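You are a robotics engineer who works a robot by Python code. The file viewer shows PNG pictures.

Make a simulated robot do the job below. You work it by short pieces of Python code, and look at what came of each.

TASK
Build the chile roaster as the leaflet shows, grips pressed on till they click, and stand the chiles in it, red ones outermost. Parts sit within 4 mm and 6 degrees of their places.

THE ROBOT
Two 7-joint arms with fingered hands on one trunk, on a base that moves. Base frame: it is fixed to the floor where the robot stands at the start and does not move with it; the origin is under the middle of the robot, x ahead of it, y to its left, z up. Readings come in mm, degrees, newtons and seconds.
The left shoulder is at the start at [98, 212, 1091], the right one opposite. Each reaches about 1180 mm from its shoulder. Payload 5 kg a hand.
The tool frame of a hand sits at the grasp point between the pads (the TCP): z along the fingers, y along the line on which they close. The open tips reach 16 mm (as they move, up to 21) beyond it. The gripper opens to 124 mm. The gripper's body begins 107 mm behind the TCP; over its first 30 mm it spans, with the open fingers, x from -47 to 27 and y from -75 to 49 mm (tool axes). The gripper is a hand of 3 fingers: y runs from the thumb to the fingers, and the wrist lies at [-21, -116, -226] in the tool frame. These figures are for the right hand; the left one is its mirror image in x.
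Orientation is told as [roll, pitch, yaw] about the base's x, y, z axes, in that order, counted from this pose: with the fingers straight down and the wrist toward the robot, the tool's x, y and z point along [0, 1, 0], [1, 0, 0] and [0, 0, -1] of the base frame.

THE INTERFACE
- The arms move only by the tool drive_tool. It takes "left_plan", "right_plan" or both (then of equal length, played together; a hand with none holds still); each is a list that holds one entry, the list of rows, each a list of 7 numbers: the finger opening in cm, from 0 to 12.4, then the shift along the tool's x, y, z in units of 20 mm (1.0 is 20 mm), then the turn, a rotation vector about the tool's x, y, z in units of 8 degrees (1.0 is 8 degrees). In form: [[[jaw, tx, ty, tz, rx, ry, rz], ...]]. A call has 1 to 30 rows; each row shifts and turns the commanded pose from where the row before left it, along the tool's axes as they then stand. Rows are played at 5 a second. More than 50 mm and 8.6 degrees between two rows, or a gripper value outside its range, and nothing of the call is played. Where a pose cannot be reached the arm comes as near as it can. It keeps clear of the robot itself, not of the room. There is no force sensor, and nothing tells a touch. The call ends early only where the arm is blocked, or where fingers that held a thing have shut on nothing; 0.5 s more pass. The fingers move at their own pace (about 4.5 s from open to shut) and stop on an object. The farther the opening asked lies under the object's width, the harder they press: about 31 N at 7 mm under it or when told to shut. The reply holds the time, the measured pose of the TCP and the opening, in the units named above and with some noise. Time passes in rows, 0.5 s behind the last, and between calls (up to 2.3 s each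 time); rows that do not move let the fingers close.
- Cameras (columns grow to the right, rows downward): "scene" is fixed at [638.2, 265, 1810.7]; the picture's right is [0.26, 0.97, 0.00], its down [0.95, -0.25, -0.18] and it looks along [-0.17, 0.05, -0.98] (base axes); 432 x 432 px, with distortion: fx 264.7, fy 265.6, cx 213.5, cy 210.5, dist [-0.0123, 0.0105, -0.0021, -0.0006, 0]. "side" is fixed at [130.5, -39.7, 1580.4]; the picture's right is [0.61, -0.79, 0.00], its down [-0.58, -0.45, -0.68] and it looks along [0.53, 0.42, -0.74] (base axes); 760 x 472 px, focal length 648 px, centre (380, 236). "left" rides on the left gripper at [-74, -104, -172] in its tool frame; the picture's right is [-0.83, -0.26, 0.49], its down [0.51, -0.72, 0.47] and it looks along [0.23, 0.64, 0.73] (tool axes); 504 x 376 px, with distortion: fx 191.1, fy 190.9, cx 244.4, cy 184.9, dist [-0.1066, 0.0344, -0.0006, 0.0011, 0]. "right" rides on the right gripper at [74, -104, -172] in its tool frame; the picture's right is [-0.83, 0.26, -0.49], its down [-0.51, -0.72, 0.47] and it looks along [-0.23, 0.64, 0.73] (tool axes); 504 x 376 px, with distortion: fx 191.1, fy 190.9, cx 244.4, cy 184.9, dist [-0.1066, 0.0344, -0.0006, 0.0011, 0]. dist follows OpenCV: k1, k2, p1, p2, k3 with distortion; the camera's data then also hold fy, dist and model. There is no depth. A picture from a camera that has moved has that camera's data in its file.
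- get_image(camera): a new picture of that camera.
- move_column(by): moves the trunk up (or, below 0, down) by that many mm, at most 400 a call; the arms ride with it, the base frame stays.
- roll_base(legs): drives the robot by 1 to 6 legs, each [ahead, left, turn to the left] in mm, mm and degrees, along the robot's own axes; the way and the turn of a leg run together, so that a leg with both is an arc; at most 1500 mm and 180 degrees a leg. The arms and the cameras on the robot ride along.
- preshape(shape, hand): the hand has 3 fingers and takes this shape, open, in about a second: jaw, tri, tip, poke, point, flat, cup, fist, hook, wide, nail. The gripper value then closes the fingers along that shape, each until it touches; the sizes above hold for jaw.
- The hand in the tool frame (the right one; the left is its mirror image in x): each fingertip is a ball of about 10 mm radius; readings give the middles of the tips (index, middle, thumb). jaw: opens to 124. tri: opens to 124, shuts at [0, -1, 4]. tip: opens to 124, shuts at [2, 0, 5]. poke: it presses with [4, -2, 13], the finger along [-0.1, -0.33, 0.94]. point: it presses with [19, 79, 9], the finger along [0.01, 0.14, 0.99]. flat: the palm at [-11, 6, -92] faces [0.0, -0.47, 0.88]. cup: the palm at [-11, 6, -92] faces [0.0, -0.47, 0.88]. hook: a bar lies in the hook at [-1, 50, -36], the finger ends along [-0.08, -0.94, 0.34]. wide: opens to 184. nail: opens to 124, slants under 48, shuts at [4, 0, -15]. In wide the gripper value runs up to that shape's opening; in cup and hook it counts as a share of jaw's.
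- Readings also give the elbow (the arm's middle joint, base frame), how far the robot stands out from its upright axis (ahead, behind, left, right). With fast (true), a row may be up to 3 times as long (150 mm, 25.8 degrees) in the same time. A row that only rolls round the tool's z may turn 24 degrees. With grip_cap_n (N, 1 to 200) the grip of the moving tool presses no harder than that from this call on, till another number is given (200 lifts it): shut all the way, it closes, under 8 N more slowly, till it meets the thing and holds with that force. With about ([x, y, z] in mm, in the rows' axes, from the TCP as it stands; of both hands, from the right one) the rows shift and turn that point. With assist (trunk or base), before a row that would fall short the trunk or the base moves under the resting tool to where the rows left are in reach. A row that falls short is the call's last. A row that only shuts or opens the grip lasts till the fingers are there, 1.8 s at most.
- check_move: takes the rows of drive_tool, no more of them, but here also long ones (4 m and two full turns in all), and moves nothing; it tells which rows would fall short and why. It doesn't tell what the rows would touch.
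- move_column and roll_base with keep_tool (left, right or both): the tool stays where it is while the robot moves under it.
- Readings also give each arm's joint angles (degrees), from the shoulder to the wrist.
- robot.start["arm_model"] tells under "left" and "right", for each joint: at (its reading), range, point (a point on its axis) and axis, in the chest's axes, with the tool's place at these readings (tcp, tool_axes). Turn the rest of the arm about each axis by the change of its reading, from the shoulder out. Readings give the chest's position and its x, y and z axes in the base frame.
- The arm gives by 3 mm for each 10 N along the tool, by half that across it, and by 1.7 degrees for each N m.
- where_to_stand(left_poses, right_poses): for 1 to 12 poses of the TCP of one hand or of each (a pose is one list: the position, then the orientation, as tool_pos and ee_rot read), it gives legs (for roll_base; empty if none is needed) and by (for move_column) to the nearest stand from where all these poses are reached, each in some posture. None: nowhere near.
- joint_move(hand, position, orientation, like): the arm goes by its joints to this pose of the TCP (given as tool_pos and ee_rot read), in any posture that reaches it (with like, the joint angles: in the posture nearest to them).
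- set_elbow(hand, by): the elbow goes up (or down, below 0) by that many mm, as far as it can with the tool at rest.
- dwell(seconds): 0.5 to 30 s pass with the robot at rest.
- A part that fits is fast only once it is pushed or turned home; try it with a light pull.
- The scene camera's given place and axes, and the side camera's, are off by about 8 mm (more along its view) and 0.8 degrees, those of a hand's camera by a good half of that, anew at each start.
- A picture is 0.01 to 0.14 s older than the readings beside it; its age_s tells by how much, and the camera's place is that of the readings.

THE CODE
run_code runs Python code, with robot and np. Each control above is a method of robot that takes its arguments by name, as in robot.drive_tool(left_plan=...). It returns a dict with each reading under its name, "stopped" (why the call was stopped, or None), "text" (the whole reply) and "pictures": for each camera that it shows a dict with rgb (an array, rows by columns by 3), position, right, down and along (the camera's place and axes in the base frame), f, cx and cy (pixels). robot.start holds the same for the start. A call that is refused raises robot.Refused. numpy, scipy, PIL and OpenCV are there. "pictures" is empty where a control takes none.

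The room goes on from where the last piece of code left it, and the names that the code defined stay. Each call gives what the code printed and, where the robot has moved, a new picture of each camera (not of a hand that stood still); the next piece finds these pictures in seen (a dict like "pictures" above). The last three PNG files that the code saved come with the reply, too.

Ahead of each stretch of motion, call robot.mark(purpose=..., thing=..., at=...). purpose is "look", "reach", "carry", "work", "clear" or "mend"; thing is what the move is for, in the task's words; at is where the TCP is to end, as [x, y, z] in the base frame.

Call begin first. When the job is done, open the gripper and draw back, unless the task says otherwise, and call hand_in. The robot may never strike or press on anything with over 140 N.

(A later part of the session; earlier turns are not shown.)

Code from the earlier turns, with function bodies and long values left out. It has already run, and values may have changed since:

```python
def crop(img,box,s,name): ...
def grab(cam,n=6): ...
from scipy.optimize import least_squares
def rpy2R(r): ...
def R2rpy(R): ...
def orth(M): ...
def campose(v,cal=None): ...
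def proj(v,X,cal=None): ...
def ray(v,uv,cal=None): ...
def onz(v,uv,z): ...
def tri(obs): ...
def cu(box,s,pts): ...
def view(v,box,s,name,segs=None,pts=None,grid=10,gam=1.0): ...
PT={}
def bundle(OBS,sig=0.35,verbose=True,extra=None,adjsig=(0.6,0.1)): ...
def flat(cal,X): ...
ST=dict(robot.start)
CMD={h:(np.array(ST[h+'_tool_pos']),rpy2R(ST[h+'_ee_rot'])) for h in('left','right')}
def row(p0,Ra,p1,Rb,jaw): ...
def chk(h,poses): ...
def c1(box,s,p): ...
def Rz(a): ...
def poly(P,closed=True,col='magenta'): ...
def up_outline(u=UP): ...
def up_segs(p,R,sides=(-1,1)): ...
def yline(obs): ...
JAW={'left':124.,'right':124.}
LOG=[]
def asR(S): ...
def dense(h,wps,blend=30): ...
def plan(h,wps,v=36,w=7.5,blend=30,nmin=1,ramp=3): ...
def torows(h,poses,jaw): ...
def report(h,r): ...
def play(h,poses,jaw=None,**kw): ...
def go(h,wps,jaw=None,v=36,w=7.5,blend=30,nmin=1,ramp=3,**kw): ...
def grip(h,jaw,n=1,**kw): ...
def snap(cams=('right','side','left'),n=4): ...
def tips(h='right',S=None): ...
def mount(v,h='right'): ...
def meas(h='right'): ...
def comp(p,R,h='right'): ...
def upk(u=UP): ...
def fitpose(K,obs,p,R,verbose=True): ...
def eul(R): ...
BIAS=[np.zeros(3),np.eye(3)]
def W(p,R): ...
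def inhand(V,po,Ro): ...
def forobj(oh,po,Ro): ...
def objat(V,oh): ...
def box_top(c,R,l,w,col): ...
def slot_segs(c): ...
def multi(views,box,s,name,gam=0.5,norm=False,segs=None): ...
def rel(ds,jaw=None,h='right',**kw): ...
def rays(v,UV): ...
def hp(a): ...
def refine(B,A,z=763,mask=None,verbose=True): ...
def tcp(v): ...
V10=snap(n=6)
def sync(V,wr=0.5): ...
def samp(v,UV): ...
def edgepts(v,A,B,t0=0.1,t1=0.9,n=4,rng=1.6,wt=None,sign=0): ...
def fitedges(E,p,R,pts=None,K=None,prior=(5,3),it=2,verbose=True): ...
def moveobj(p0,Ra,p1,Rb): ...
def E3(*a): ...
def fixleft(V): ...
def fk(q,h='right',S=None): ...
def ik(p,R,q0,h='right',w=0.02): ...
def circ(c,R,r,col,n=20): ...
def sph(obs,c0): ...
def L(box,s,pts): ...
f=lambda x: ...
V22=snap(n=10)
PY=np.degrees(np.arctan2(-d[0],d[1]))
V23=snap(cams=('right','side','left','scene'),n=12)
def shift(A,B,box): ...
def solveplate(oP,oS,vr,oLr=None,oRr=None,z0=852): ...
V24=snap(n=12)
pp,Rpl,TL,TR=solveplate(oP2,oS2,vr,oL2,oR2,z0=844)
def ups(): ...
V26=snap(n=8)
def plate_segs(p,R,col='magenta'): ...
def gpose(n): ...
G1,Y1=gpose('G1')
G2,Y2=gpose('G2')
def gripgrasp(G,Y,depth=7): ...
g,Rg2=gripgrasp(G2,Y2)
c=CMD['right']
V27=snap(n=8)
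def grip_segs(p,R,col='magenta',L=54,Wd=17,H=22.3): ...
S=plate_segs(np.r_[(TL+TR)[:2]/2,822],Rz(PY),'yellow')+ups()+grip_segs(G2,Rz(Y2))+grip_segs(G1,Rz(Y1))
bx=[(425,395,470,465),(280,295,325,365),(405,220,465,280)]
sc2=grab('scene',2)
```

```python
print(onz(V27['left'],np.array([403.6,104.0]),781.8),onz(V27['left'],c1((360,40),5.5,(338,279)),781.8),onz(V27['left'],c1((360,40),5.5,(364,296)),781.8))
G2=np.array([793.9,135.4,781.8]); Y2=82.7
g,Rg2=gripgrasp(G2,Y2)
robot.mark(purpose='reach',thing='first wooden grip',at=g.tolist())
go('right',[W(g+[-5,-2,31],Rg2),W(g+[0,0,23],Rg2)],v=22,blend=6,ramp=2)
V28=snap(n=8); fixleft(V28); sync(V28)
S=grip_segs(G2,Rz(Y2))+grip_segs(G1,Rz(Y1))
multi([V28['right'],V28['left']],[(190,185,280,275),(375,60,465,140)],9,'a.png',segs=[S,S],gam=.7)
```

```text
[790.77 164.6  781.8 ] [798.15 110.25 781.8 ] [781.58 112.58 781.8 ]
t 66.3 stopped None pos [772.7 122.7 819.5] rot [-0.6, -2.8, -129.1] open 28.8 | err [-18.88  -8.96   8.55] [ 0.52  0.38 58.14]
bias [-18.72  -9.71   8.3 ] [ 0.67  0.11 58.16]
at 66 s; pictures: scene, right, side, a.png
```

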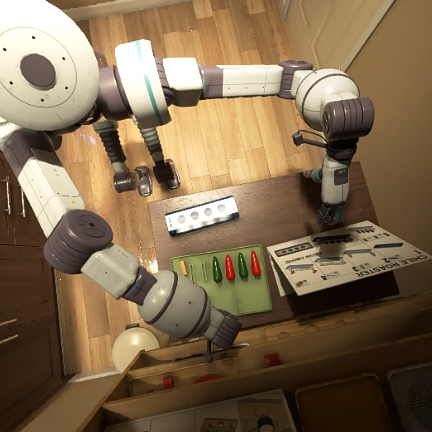

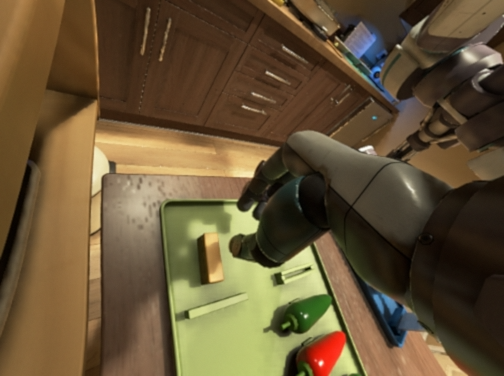

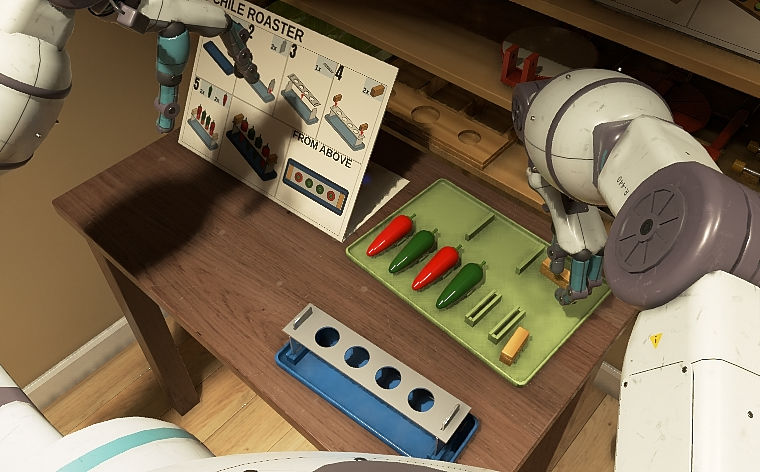

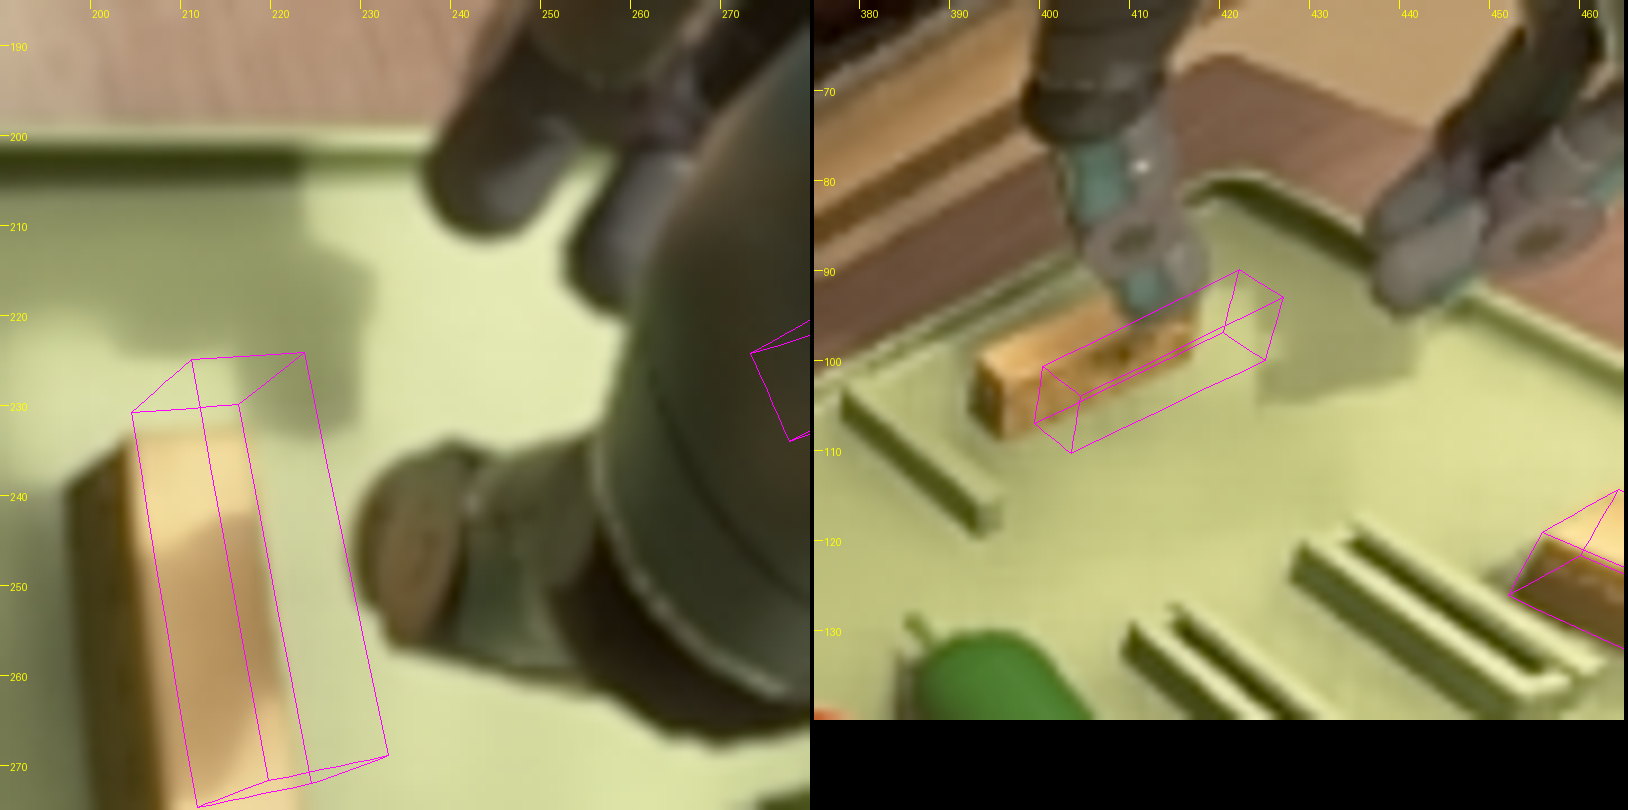

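```python
print(LOG[-1][2]['text'])
q=ST['right_joint angles']; print(fk(q)[2].round())
print('cam',V28['right']['position'])
sc3=grab('scene',2)
multi([sc2,sc3],(90,290,320,432),3.4,'a.png',gam=.7)
multi([V27['side'],V28['side']],(380,0,760,260),2.1,'b.png',gam=.7)
multi([V27['left'],V28['left']],(220,0,504,130),2.8,'c.png',gam=.7)
```

```text
time_s: 66.3
left_tool_pos: [550.1, 585.3, 1066.5]
left_ee_rot: [0.0, 0.0, 0.1]
left_opening: 123.6
left_shape: jaw
left_fingertips: [[-9.4, 71.3, 3.9], [16.0, 71.4, 5.1], [0.6, -72.1, 1.8]]
left_joint angles: [36.2, 74.0, 41.7, 114.9, 80.0, -98.8, 14.0]
left_elbow: [126.2, 678.1, 981.5]
right_tool_pos: [772.7, 122.7, 819.5]
right_ee_rot: [-0.6, -2.8, -129.1]
right_opening: 28.8
right_shape: jaw
right_fingertips: [[7.7, 23.8, 5.4], [-15.3, 24.1, 4.8], [-0.5, -26.3, 3.7]]
right_joint angles: [145.0, -19.5, -146.8, 49.5, 146.9, -102.9, 172.5]
right_elbow: [528.7, -32.6, 1209.5]
right hand out of reach, approached as far as the arm can: row 18 (row 18: joint 3, 7 at its end (1 is at the shoulder); short by 2.0 mm and 8.0 degrees)
right joints allow a turn about the tool's z of: [0.0, -170.0]
trunk travel left (down, up): [-280.0, 284.0]
robot x, y, heading: [-2.4, -0.2, -0.2]
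stands out: [932.0, 297.0, 758.0, 296.0]
chest position: [81.2, 0.1, 1103.4]
chest axes: [[0.8099, 0.0, -0.5865], [0.0, 1.0, 0.0], [0.5865, -0.0001, 0.8099]]
[[  97. -128. 1092.]
 [  97. -212. 1092.]
 [ 225. -164. 1136.]
 [ 527.  -33. 1209.]
 [ 642.   50. 1174.]
 [ 838.  233. 1040.]
 [ 816.  206.  997.]]
cam [903.1 161.2 983.4]
at 66 s; pictures: a.png, b.png, c.png
```

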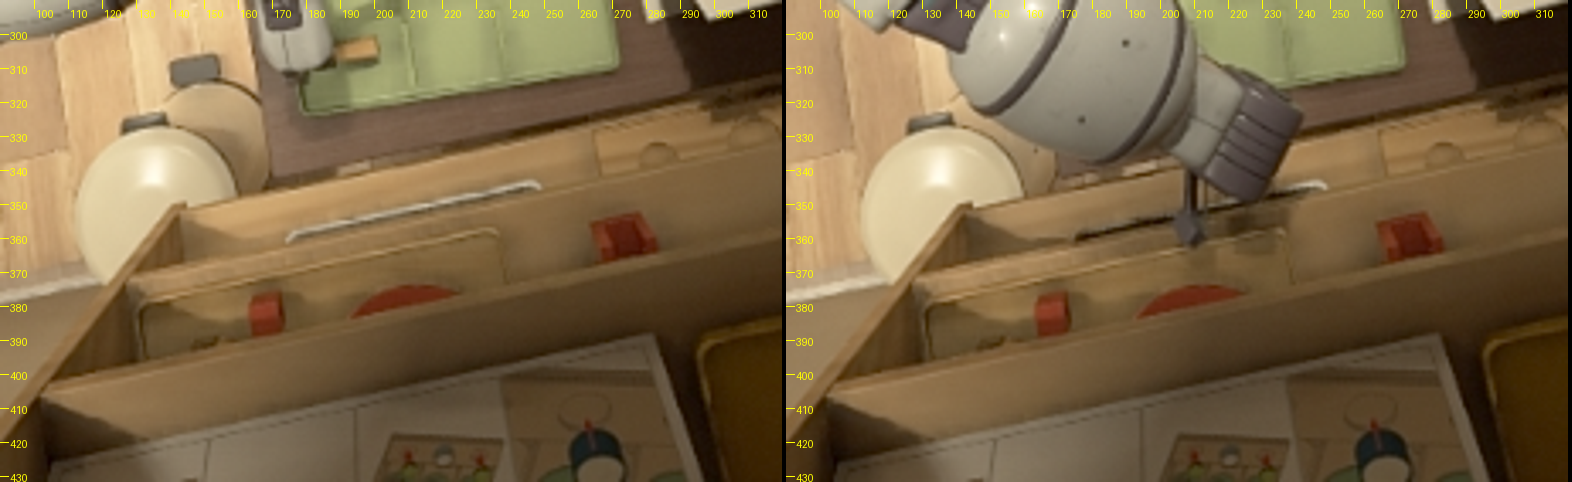

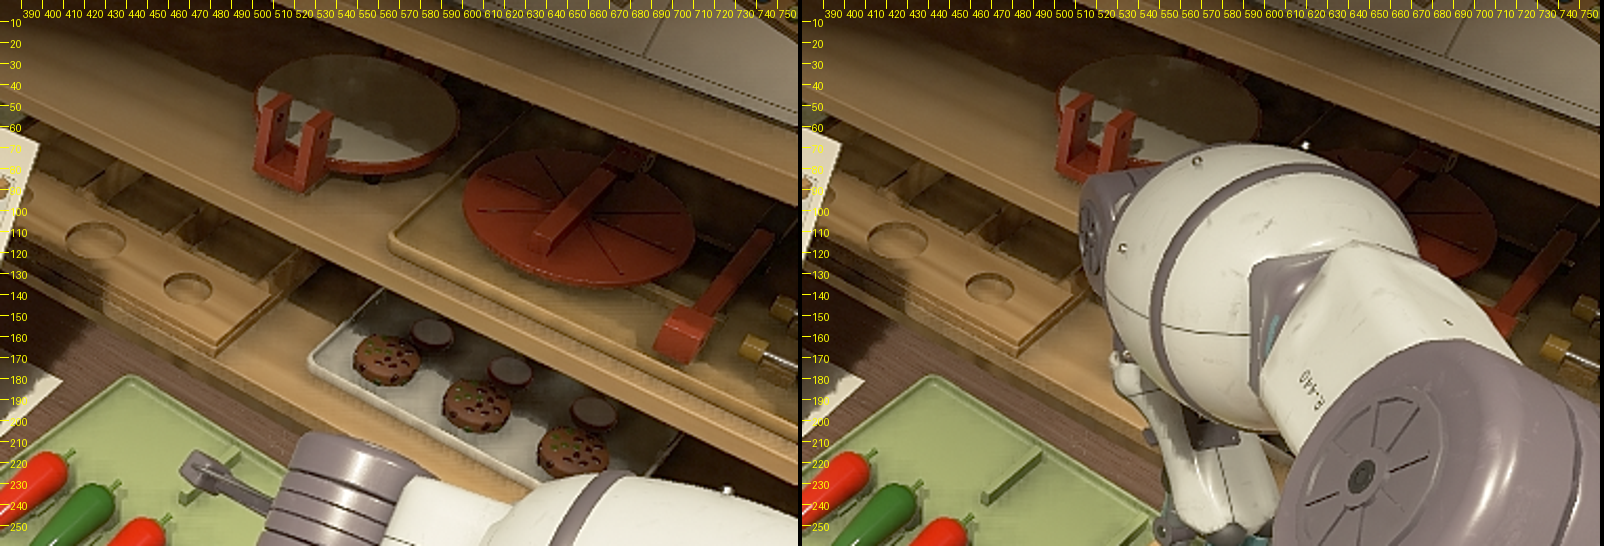

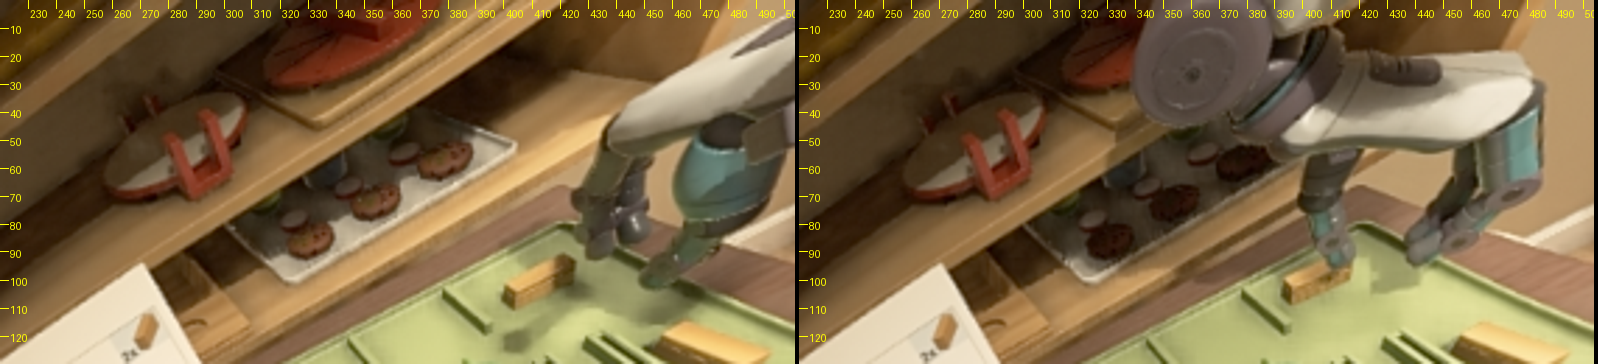

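```python
r=robot.check_move(right_plan=[[[3,0,0,0,0,0,0]]]); print(r['text']); print(tips())
GK=dict(a=[-26.7,8.5,0],b=[-26.7,-8.5,0],c=[26.7,-8.5,0],d=[26.7,8.5,0]); GK.update({k.upper():[v[0],v[1],-22.3] for k,v in list(GK.items())})
# local x runs toward -y of the base, local y toward +x
ob=[(V28['right'],cu((190,185),9,dict(d=(127,434),c=(249,428),D=(63,487)))),(V28['left'],cu((375,60),9,dict(b=(189,381),a=(161,357),B=(187,442))))]
def fitflat(K,ob,x0,z):
    f=lambda x:np.concatenate([(proj(v,np.array([K[k] for k in o])@Rz(x[2]).T+[x[0],x[1],z])-np.array(list(o.values()))).ravel() for v,o in ob])
    s=least_squares(f,x0); print(s.x,s.fun); return np.r_[s.x[:2],z],s.x[2]
G2,Y2=fitflat(GK,ob,[805,145,-97],781.8)
S=grip_segs(G2,Rz(Y2))
multi([V28['right'],V28['left'],V28['side']],[(185,220,245,295),(380,80,430,120),(525,245,590,300)],9,'a.png',segs=[S,S,S],gam=.7)
```

```text
every row is in reach
right fingertips at the last pose, as now bent (base frame): [[764.0, 100.0, 815.0], [746.0, 115.0, 815.0], [789.0, 144.0, 813.0]]
[[763.47  99.22 815.19]
 [745.46 113.52 816.04]
 [788.74 143.29 814.53]]
[ 808.93  143.38 -103.13] [-0.29 -0.05 -0.33  0.97  0.39 -0.38  0.58  0.42  0.4  -0.39  0.04 -0.13]
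at 66 s; pictures: scene, side, a.png
```

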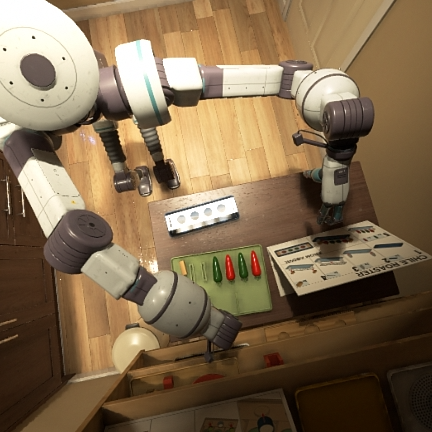

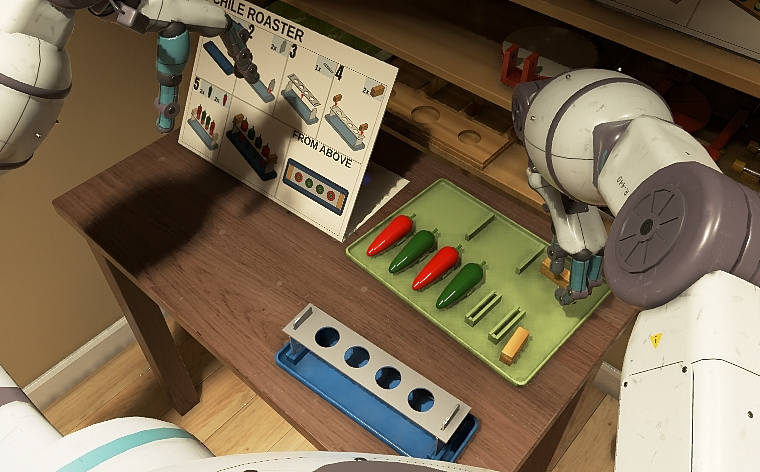

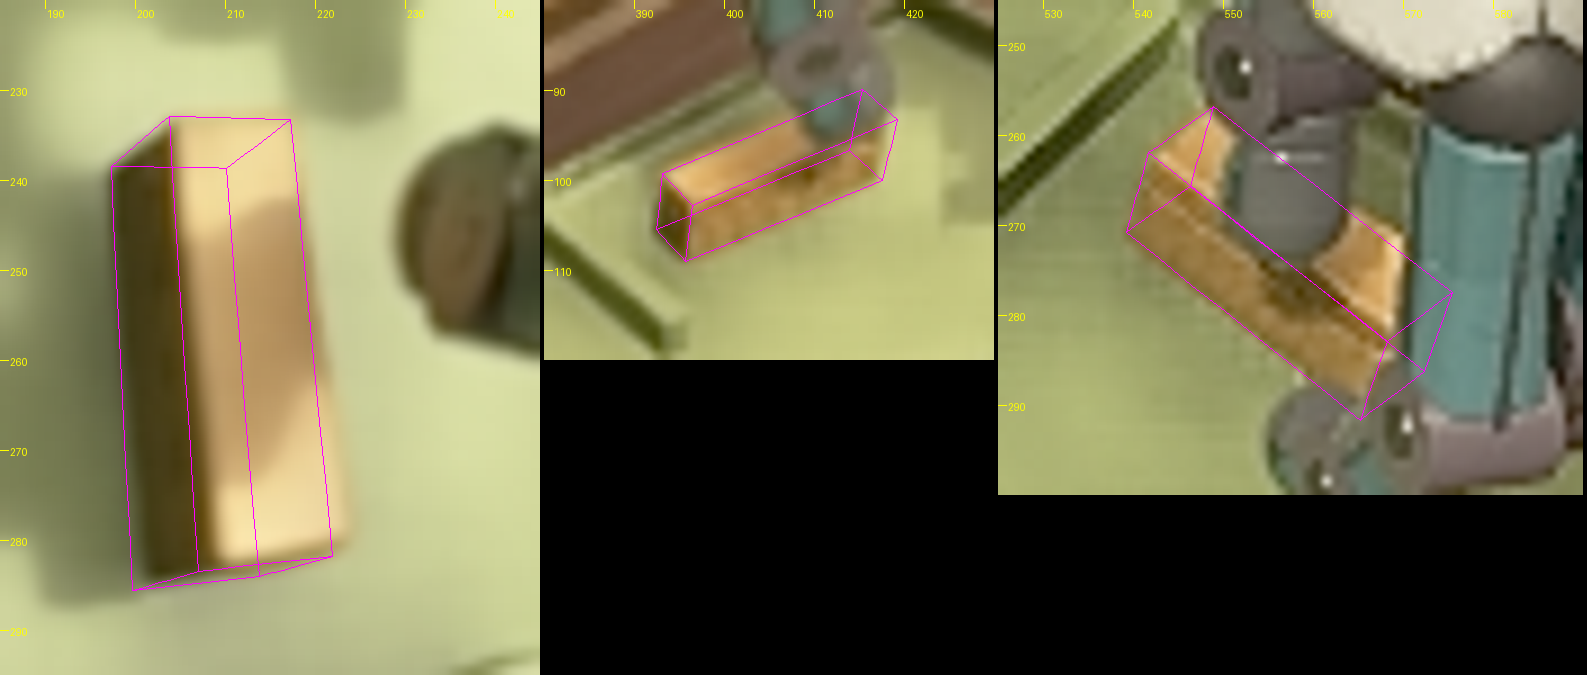

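```python
ob[0][1].update(cu((185,220),9,dict(a=(218,565),b=(348,547)))); ob.append((V28['side'],cu((525,245),9,dict(a=(215,107),b=(151,154),B=(128,235)))))
G2,Y2=fitflat(GK,ob,[805,145,-97],781.8)
CMD['right']=(np.array([772.9,122.8,819.0]),rpy2R([-0.6,-2.8,-129.1])); BIAS[0]=np.zeros(3); BIAS[1]=np.eye(3)
def play(h,poses,jaw=None,maxturn=110,**kw):
    jaw=JAW[h] if jaw is None else jaw
    rows=torows(h,poses,jaw)
    turn=sum(np.linalg.norm(r[4:]) for r in rows)*8
    assert turn<=maxturn,'turn %.0f'%turn
    for i in range(0,len(rows),30):
        if np.abs(np.array(rows[i:i+30])[:,1:]).sum()>3:
            t=robot.check_move(**{h+'_plan':[rows[i:i+30]]})['text']; assert 'every row is in reach' in t,t
        r=robot.drive_tool(**{h+'_plan':[rows[i:i+30]]},**kw)
        e=min(i+30,len(rows))-1; CMD[h]=poses[e]; JAW[h]=rows[e][0]*10
        report(h,r)
        if r['stopped'] or 'out of reach' in r['text']: print(r['text']); raise RuntimeError('stopped')
        ex=[l for l in r['text'].split('\n') if not l.startswith(('time_s','left_','right_','right joints allow','trunk travel','robot x','stands out','chest'))]
        if ex: print(ex)
    return r
g,Rg2=gripgrasp(G2,Y2); print(g,R2rpy(Rg2))
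robot.mark(purpose='mend',thing='first wooden grip, after a wrong turn of the hand',at=g.tolist())
go('right',[(CMD['right'][0]+[-3,5,2],rpy2R([0,-2.6,-70])),(g+[0,0,24],Rg2)],maxturn=125,w=8,blend=100)
print(ST['right_joint angles'],ST['right_elbow'])
V29=snap(n=8); fixleft(V29); sync(V29)
S=grip_segs(G2,Rz(Y2))+grip_segs(G1,Rz(Y1))
multi([V29['right'],V29['left']],[(190,185,280,275),(375,60,465,140)],9,'a.png',segs=[S,S],gam=.7)
```

```text
[ 808.18  143.42 -101.71] [-0.23  0.02 -0.3   0.7   0.45 -0.31 -0.88  0.32 -0.56  0.25  1.    0.66  0.64 -0.1   0.44  0.11 -0.42  0.45 -0.31  0.55 -0.23  0.39]
[808.33 146.45 785.59] [  0.    -2.5  -11.71]
t 70.3 stopped None pos [807.7 148.1 809.9] rot [0.0, -2.5, -11.7] open 28.8 | err [-0.63  1.65  0.31] [0.   0.   0.01]
[141.5, 6.9, -116.8, 92.2, 63.8, -71.1, 106.0] [560.9, -239.4, 1204.4]
bias [ 0.61  1.56 -0.02] [ 0.03 -0.06  0.02]
at 70 s; pictures: scene, right, side, a.png
```

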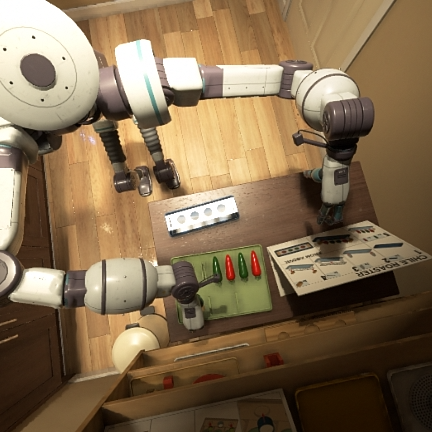

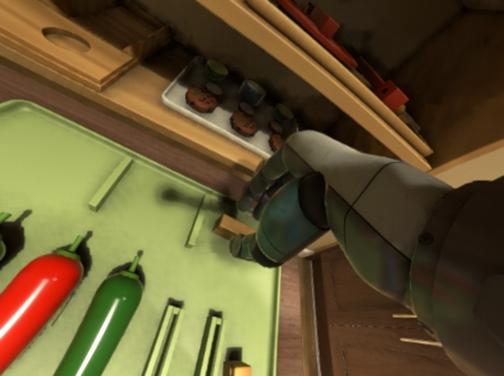

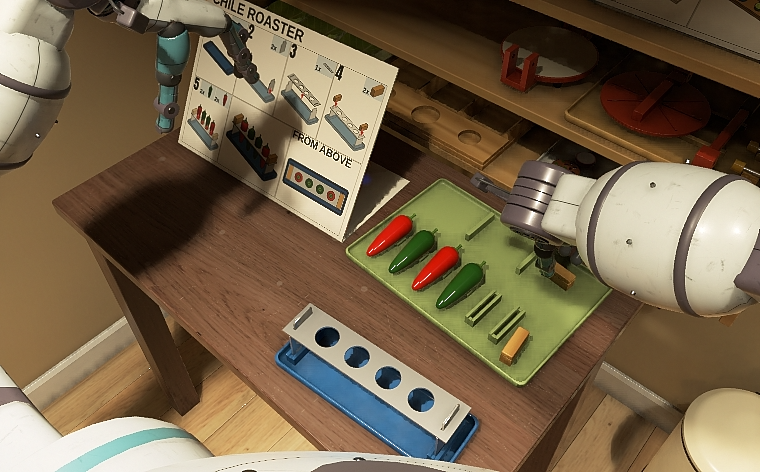

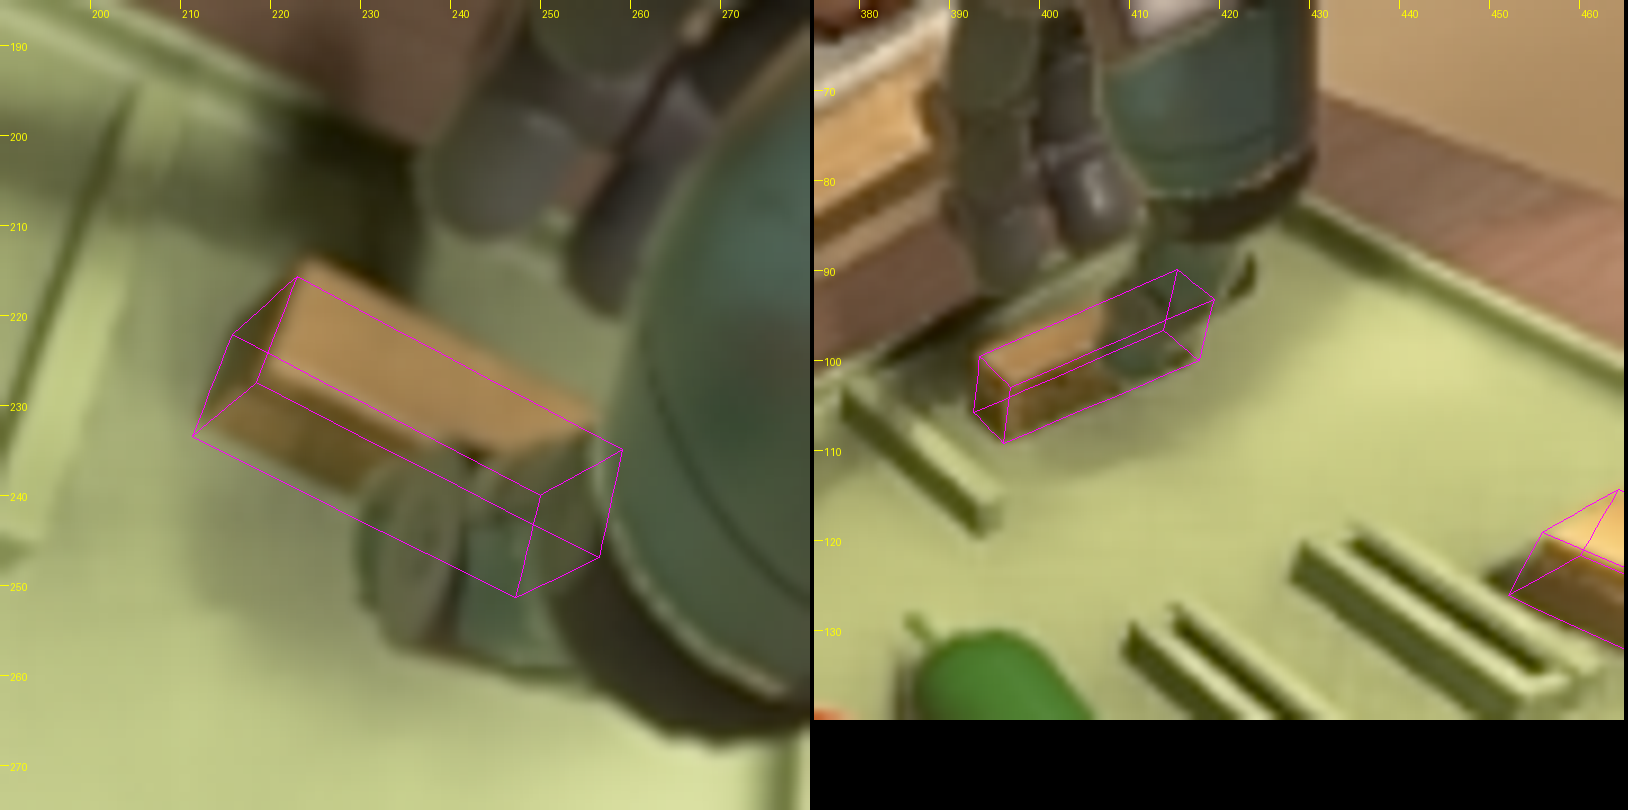

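```python
BIAS[0]=np.array([-0.7,1.5,0.]); 
robot.mark(purpose='reach',thing='first wooden grip',at=g.tolist())
go('right',[W(g,Rg2)],v=9,ramp=2)
V30=snap(n=6); fixleft(V30)
grip('right',[22,16,10,10],4,grip_cap_n=24); print(ST['right_fingertips'])
V31=snap(n=6); fixleft(V31)
S=grip_segs(G2,Rz(Y2))
multi([V30['right'],V31['right']],(200,185,280,265),9,'a.png',segs=[S,S],gam=.6)
multi([V30['left'],V31['left']],(380,70,440,120),9,'b.png',segs=[S,S],gam=.6)
```

```text
t 71.6 stopped None pos [809.8 146.1 784.7] rot [0.0, -2.4, -11.8] open 28.8 | err [ 0.77  1.15 -0.89] [ 0.05  0.04 -0.07]
t 73.3 stopped None pos [809.9 146.3 785. ] rot [0.1, -2.5, -11.9] open 17.3 | err [ 0.87  1.35 -0.59] [ 0.12 -0.08 -0.17]
[[8.6, 16.4, 4.1], [-15.2, 16.4, 3.8], [0.9, -16.2, 1.5]]
at 73 s; pictures: scene, right, side, a.png, b.png
```

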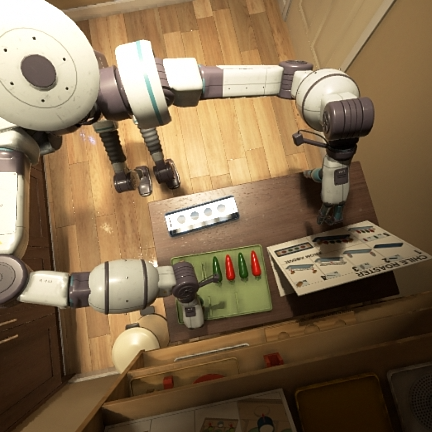

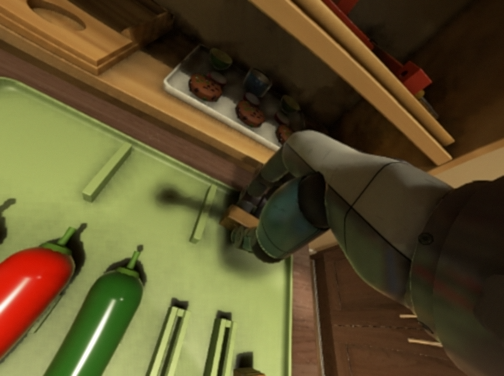

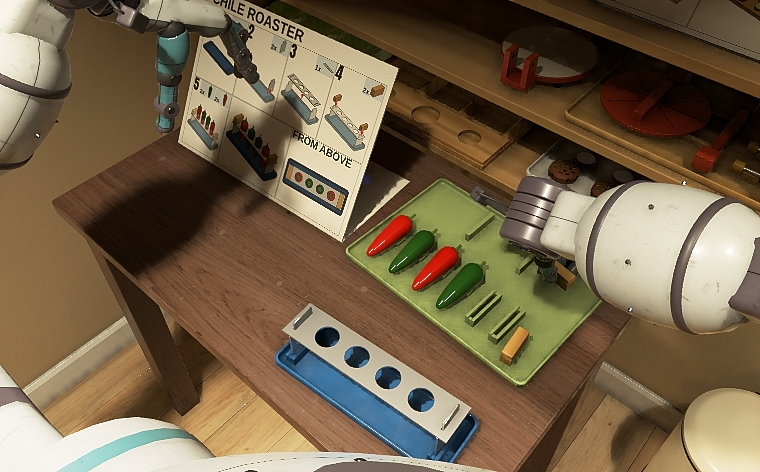

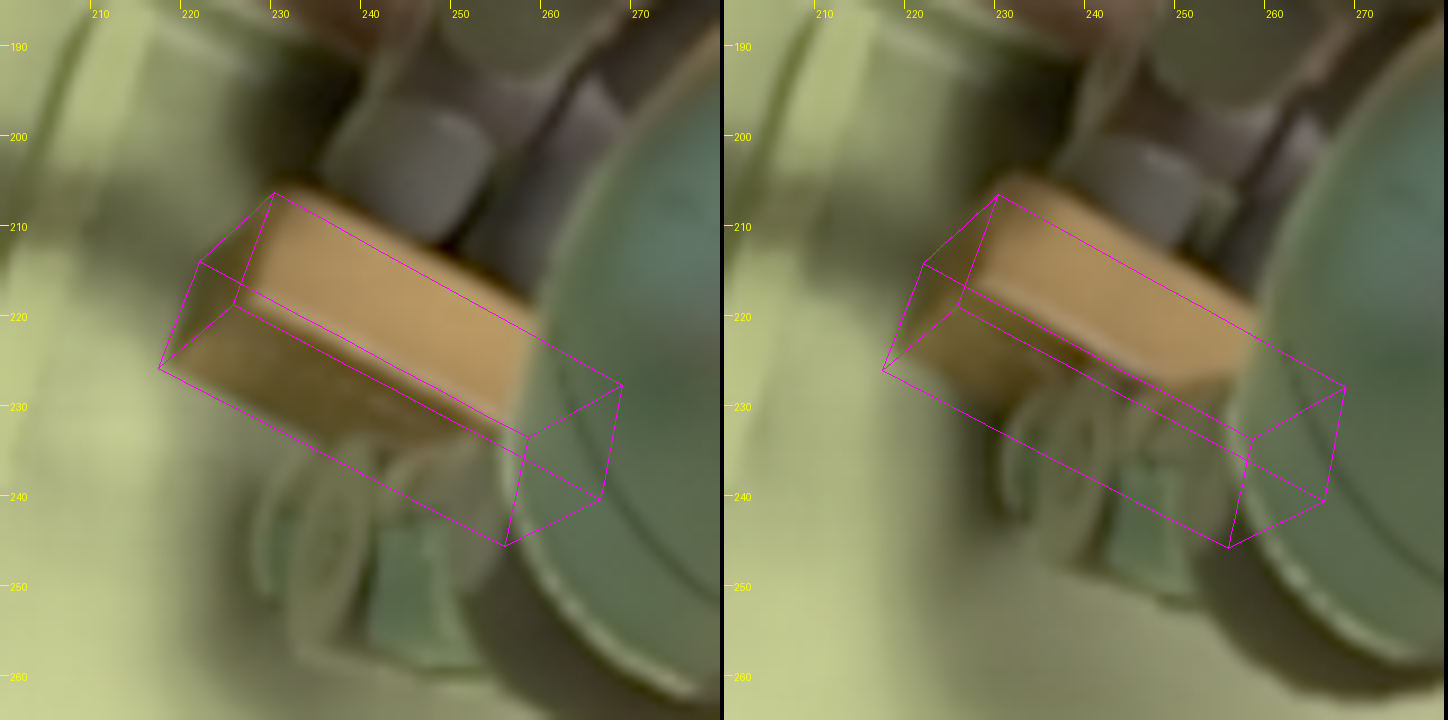

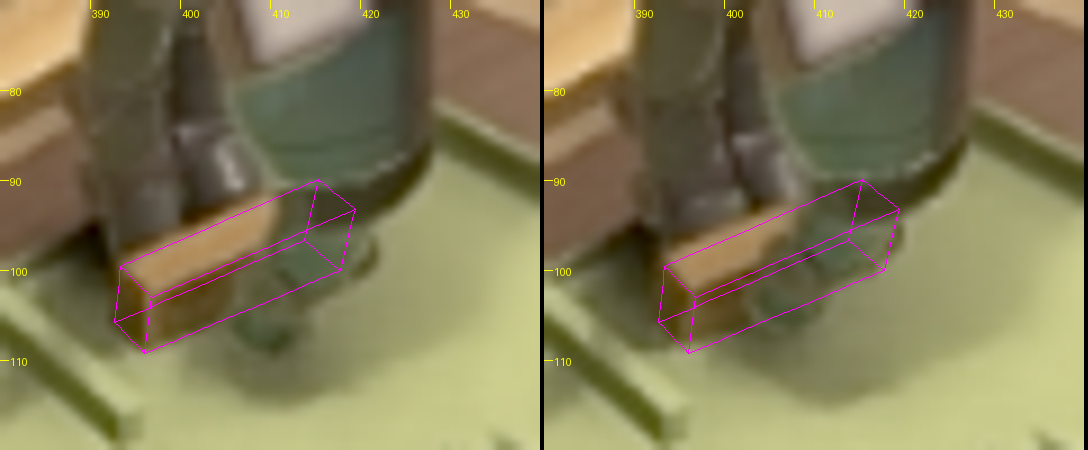

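```python
TL=np.array([472.3,370.75,838.8]); TR=np.array([476.7,126.6,838.7])
pm,Rm=meas(); ohg=(Rm.T@(G2+[1.2,-0.3,0.3]-np.array([809.0,146.5,785.2])),Rm.T@Rz(Y2))
t=forobj(ohg,TL+[0,0,22.3+6],Rz(PY)); print(t[0],R2rpy(t[1]))
if R2rpy(t[1])[2]<0: t=forobj(ohg,TL+[0,0,22.3+6],Rz(PY+180)); print(t[0],R2rpy(t[1]))
assert 80<R2rpy(t[1])[2]<100
robot.mark(purpose='carry',thing='first wooden grip onto the left tab',at=(t[0]-[0,0,22]).tolist())
c=CMD['right']; BIAS[0]=np.array([0,0.8,0.])
go('right',[(c[0]+[-5,0,70],None),W(t[0]+[25,-15,45],t[1]),W(*t)],v=36,w=8,blend=[32,25],maxturn=115)
print(ST['right_fingertips'],ST['right_joint angles'],ST['right_elbow'])
V32=snap(n=12); fixleft(V32); sync(V32)
def PLs(): return plate_segs(np.r_[(TL+TR)[:2]/2,822],Rz(PY),'yellow')
S=grip_segs(*objat(V32,ohg),col='red')+ups()+PLs()
bx=[(190,195,270,270),(275,280,335,350)]
multi([V32['right'],V32['side']],bx,11,'a.png',segs=[S,S],gam=.7)
multi([V32['right'],V32['side']],bx,11,'b.png',gam=.7)
multi([V32['left'],V32['left']],(410,215,490,285),9,'c.png',segs=[S,None],gam=.7)
```

```text
[469.08 369.64 870.2 ] [ 0.1  -2.5  90.69]
t 77.5 stopped None pos [469. 369. 872.] rot [-0.1, -2.5, 90.6] open 17.2 | err [-0.08  0.16  1.8 ] [ 0.03 -0.26 -0.08]
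[[8.6, 16.4, 4.1], [-15.2, 16.4, 3.8], [0.9, -16.2, 1.5]] [140.5, 0.2, -102.0, 107.3, 86.5, -36.7, 22.0] [562.7, -178.5, 1204.4]
bias [0.75 0.76 1.72] [ 0.05 -0.22 -0.05]
at 77 s; pictures: scene, right, side, a.png, b.png, c.png
```

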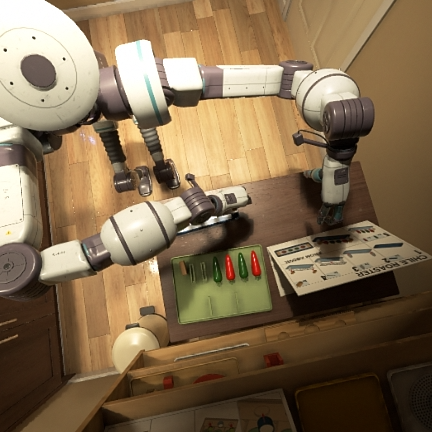

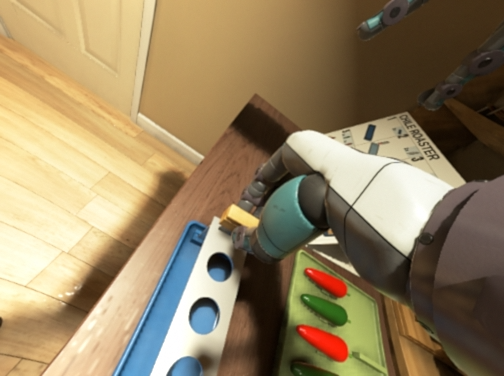

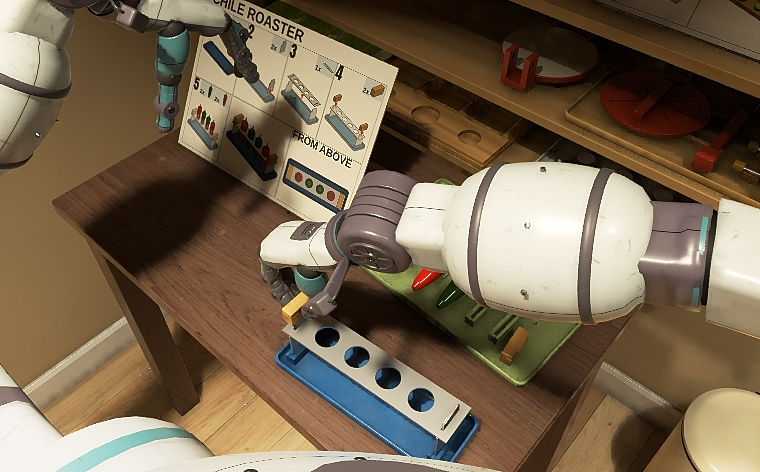

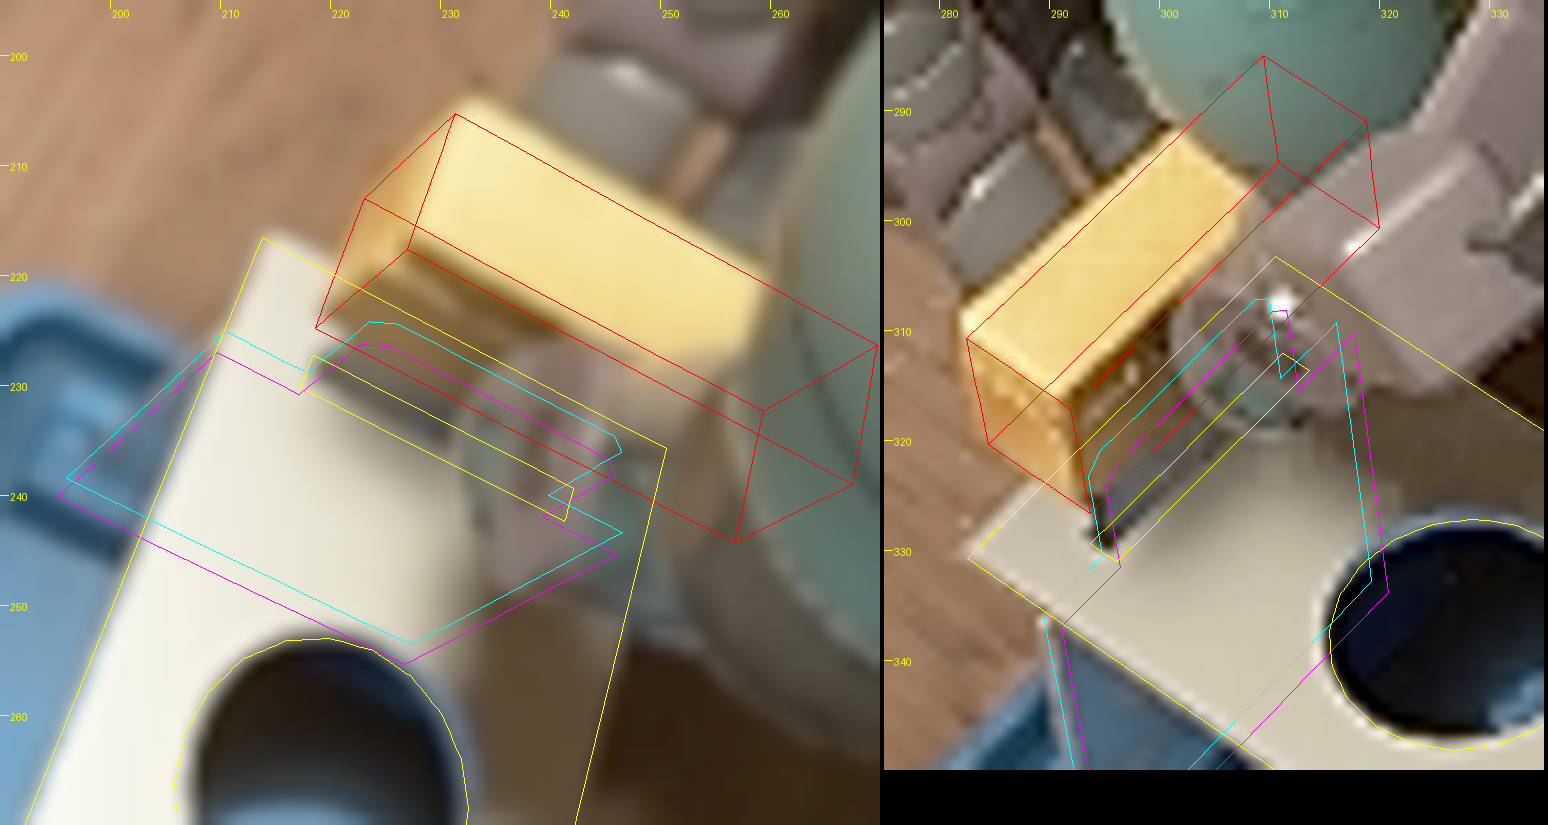

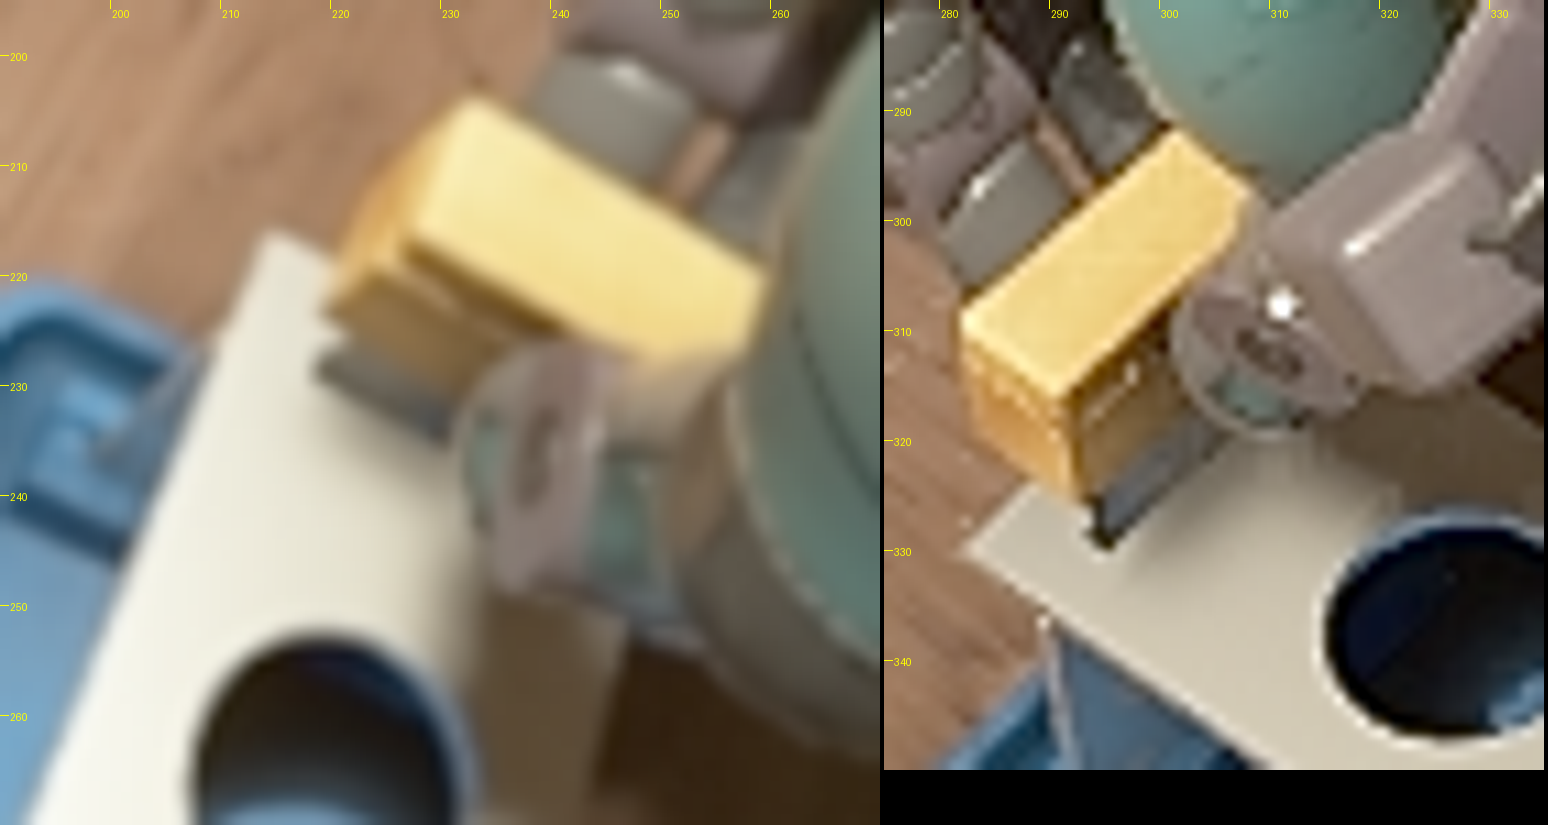

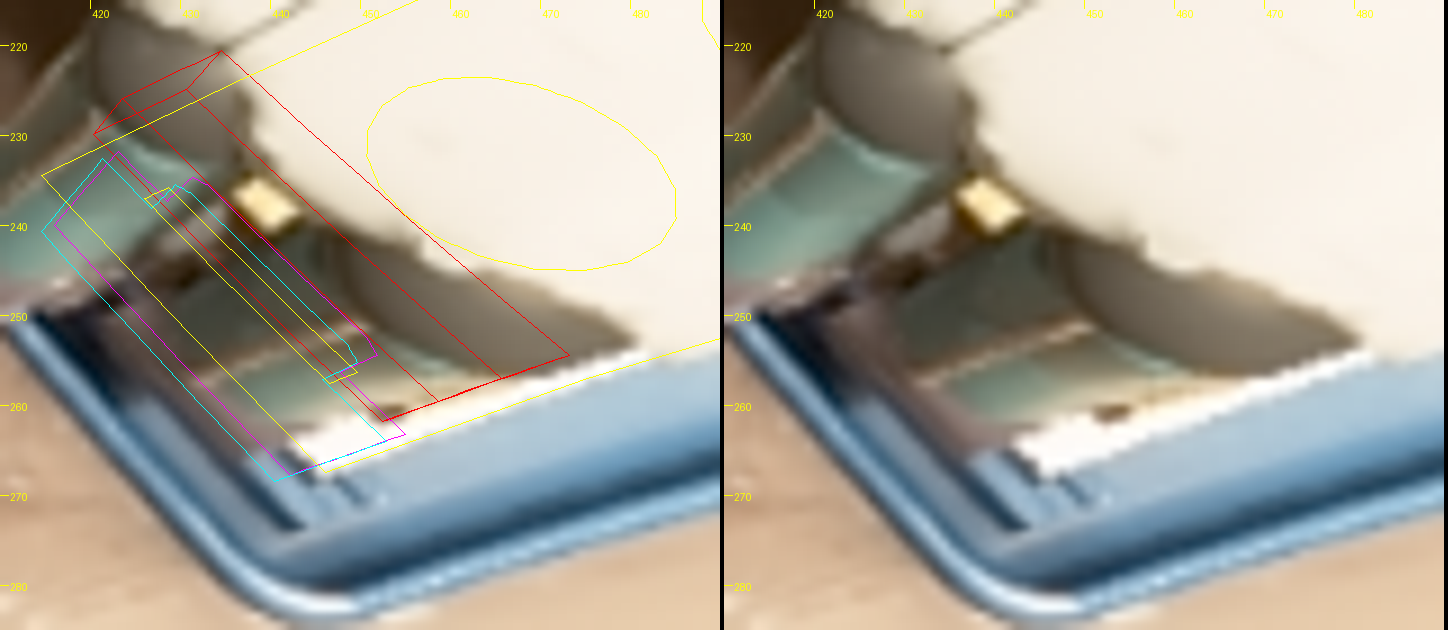

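```python
vr,vs,vl=V32['right'],V32['side'],V32['left']
vr['adj']=np.array([-0.3,0,0,0,0,0.])
ob=[(vr,cu((190,195),11,dict(a=(469,98),b=(405,233),B=(322,316),A=(376,187)))),(vs,cu((275,280),11,dict(a=(76,318),b=(177,399),B=(194,505),A=(94,425)))),(vl,cu((410,215),9,dict(A=(381,421))))]
p0,Rq=objat(V32,ohg); print('pred',p0,eul(Rq))
pg,Rgr=fitpose(GK,ob,p0,Rq); print(pg,eul(Rgr),'bottom',pg+Rgr@[0,0,-22.3])
E=[(vr,GK['a'],GK['d'],dict(t0=.08,t1=.65,n=4)),(vr,GK['b'],GK['c'],dict(t0=.05,t1=.32,n=2)),(vr,GK['B'],GK['C'],dict(t0=.05,t1=.3,n=2,wt=[1,0,-1])),(vs,GK['a'],GK['d'],dict(t0=.05,t1=.65,n=4)),(vs,GK['b'],GK['c'],dict(t0=.05,t1=.5,n=3)),(vs,GK['B'],GK['C'],dict(t0=.1,t1=.38,n=2,wt=[1,0,-1]))]
pg,Rgr=fitedges(E,pg,Rgr,ob,GK); print(pg,eul(Rgr),'bottom',pg+Rgr@[0,0,-22.3])
S=grip_segs(pg,Rgr,col='red',L=53.4)
multi([vr,vs],bx,11,'a.png',segs=[S,S],gam=.7)
# size of the other grip from close views
S=grip_segs(G1,Rz(Y1),col='red',L=53.4)
multi([V27['right'],V10['right']],[(178,268,232,352),(145,272,210,318)],12,'b.png',segs=[S,S],gam=.7)
```

```text
pred [473.59 371.31 868.74] [ 0.05 -0.11  0.83]
res [ 0.05  0.18  0.57 -0.07 -0.01 -0.44  0.36 -0.18  0.05  0.67 -0.17  0.32  0.02 -0.04  0.32  0.28  0.08 -0.  ]
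[472.9  370.16 871.49] [ 1.1  -0.81 -2.62] bottom [473.23 370.57 849.19]
right [ 0.32  0.11  0.11 -0.1 ] | right [-0.49 -0.5 ] | right [-0.58 -0.88] | side [0.61 0.41 0.3  0.1 ] | side [0.01 0.1  0.19] | side [-0.28 -0.39] | 
sd [0.41 0.59 0.83 0.82 1.05 0.87]
[472.96 371.14 871.4 ] [-0.56 -1.2  -1.19] bottom [473.42 370.91 849.11]
at 77 s; pictures: a.png, b.png
```

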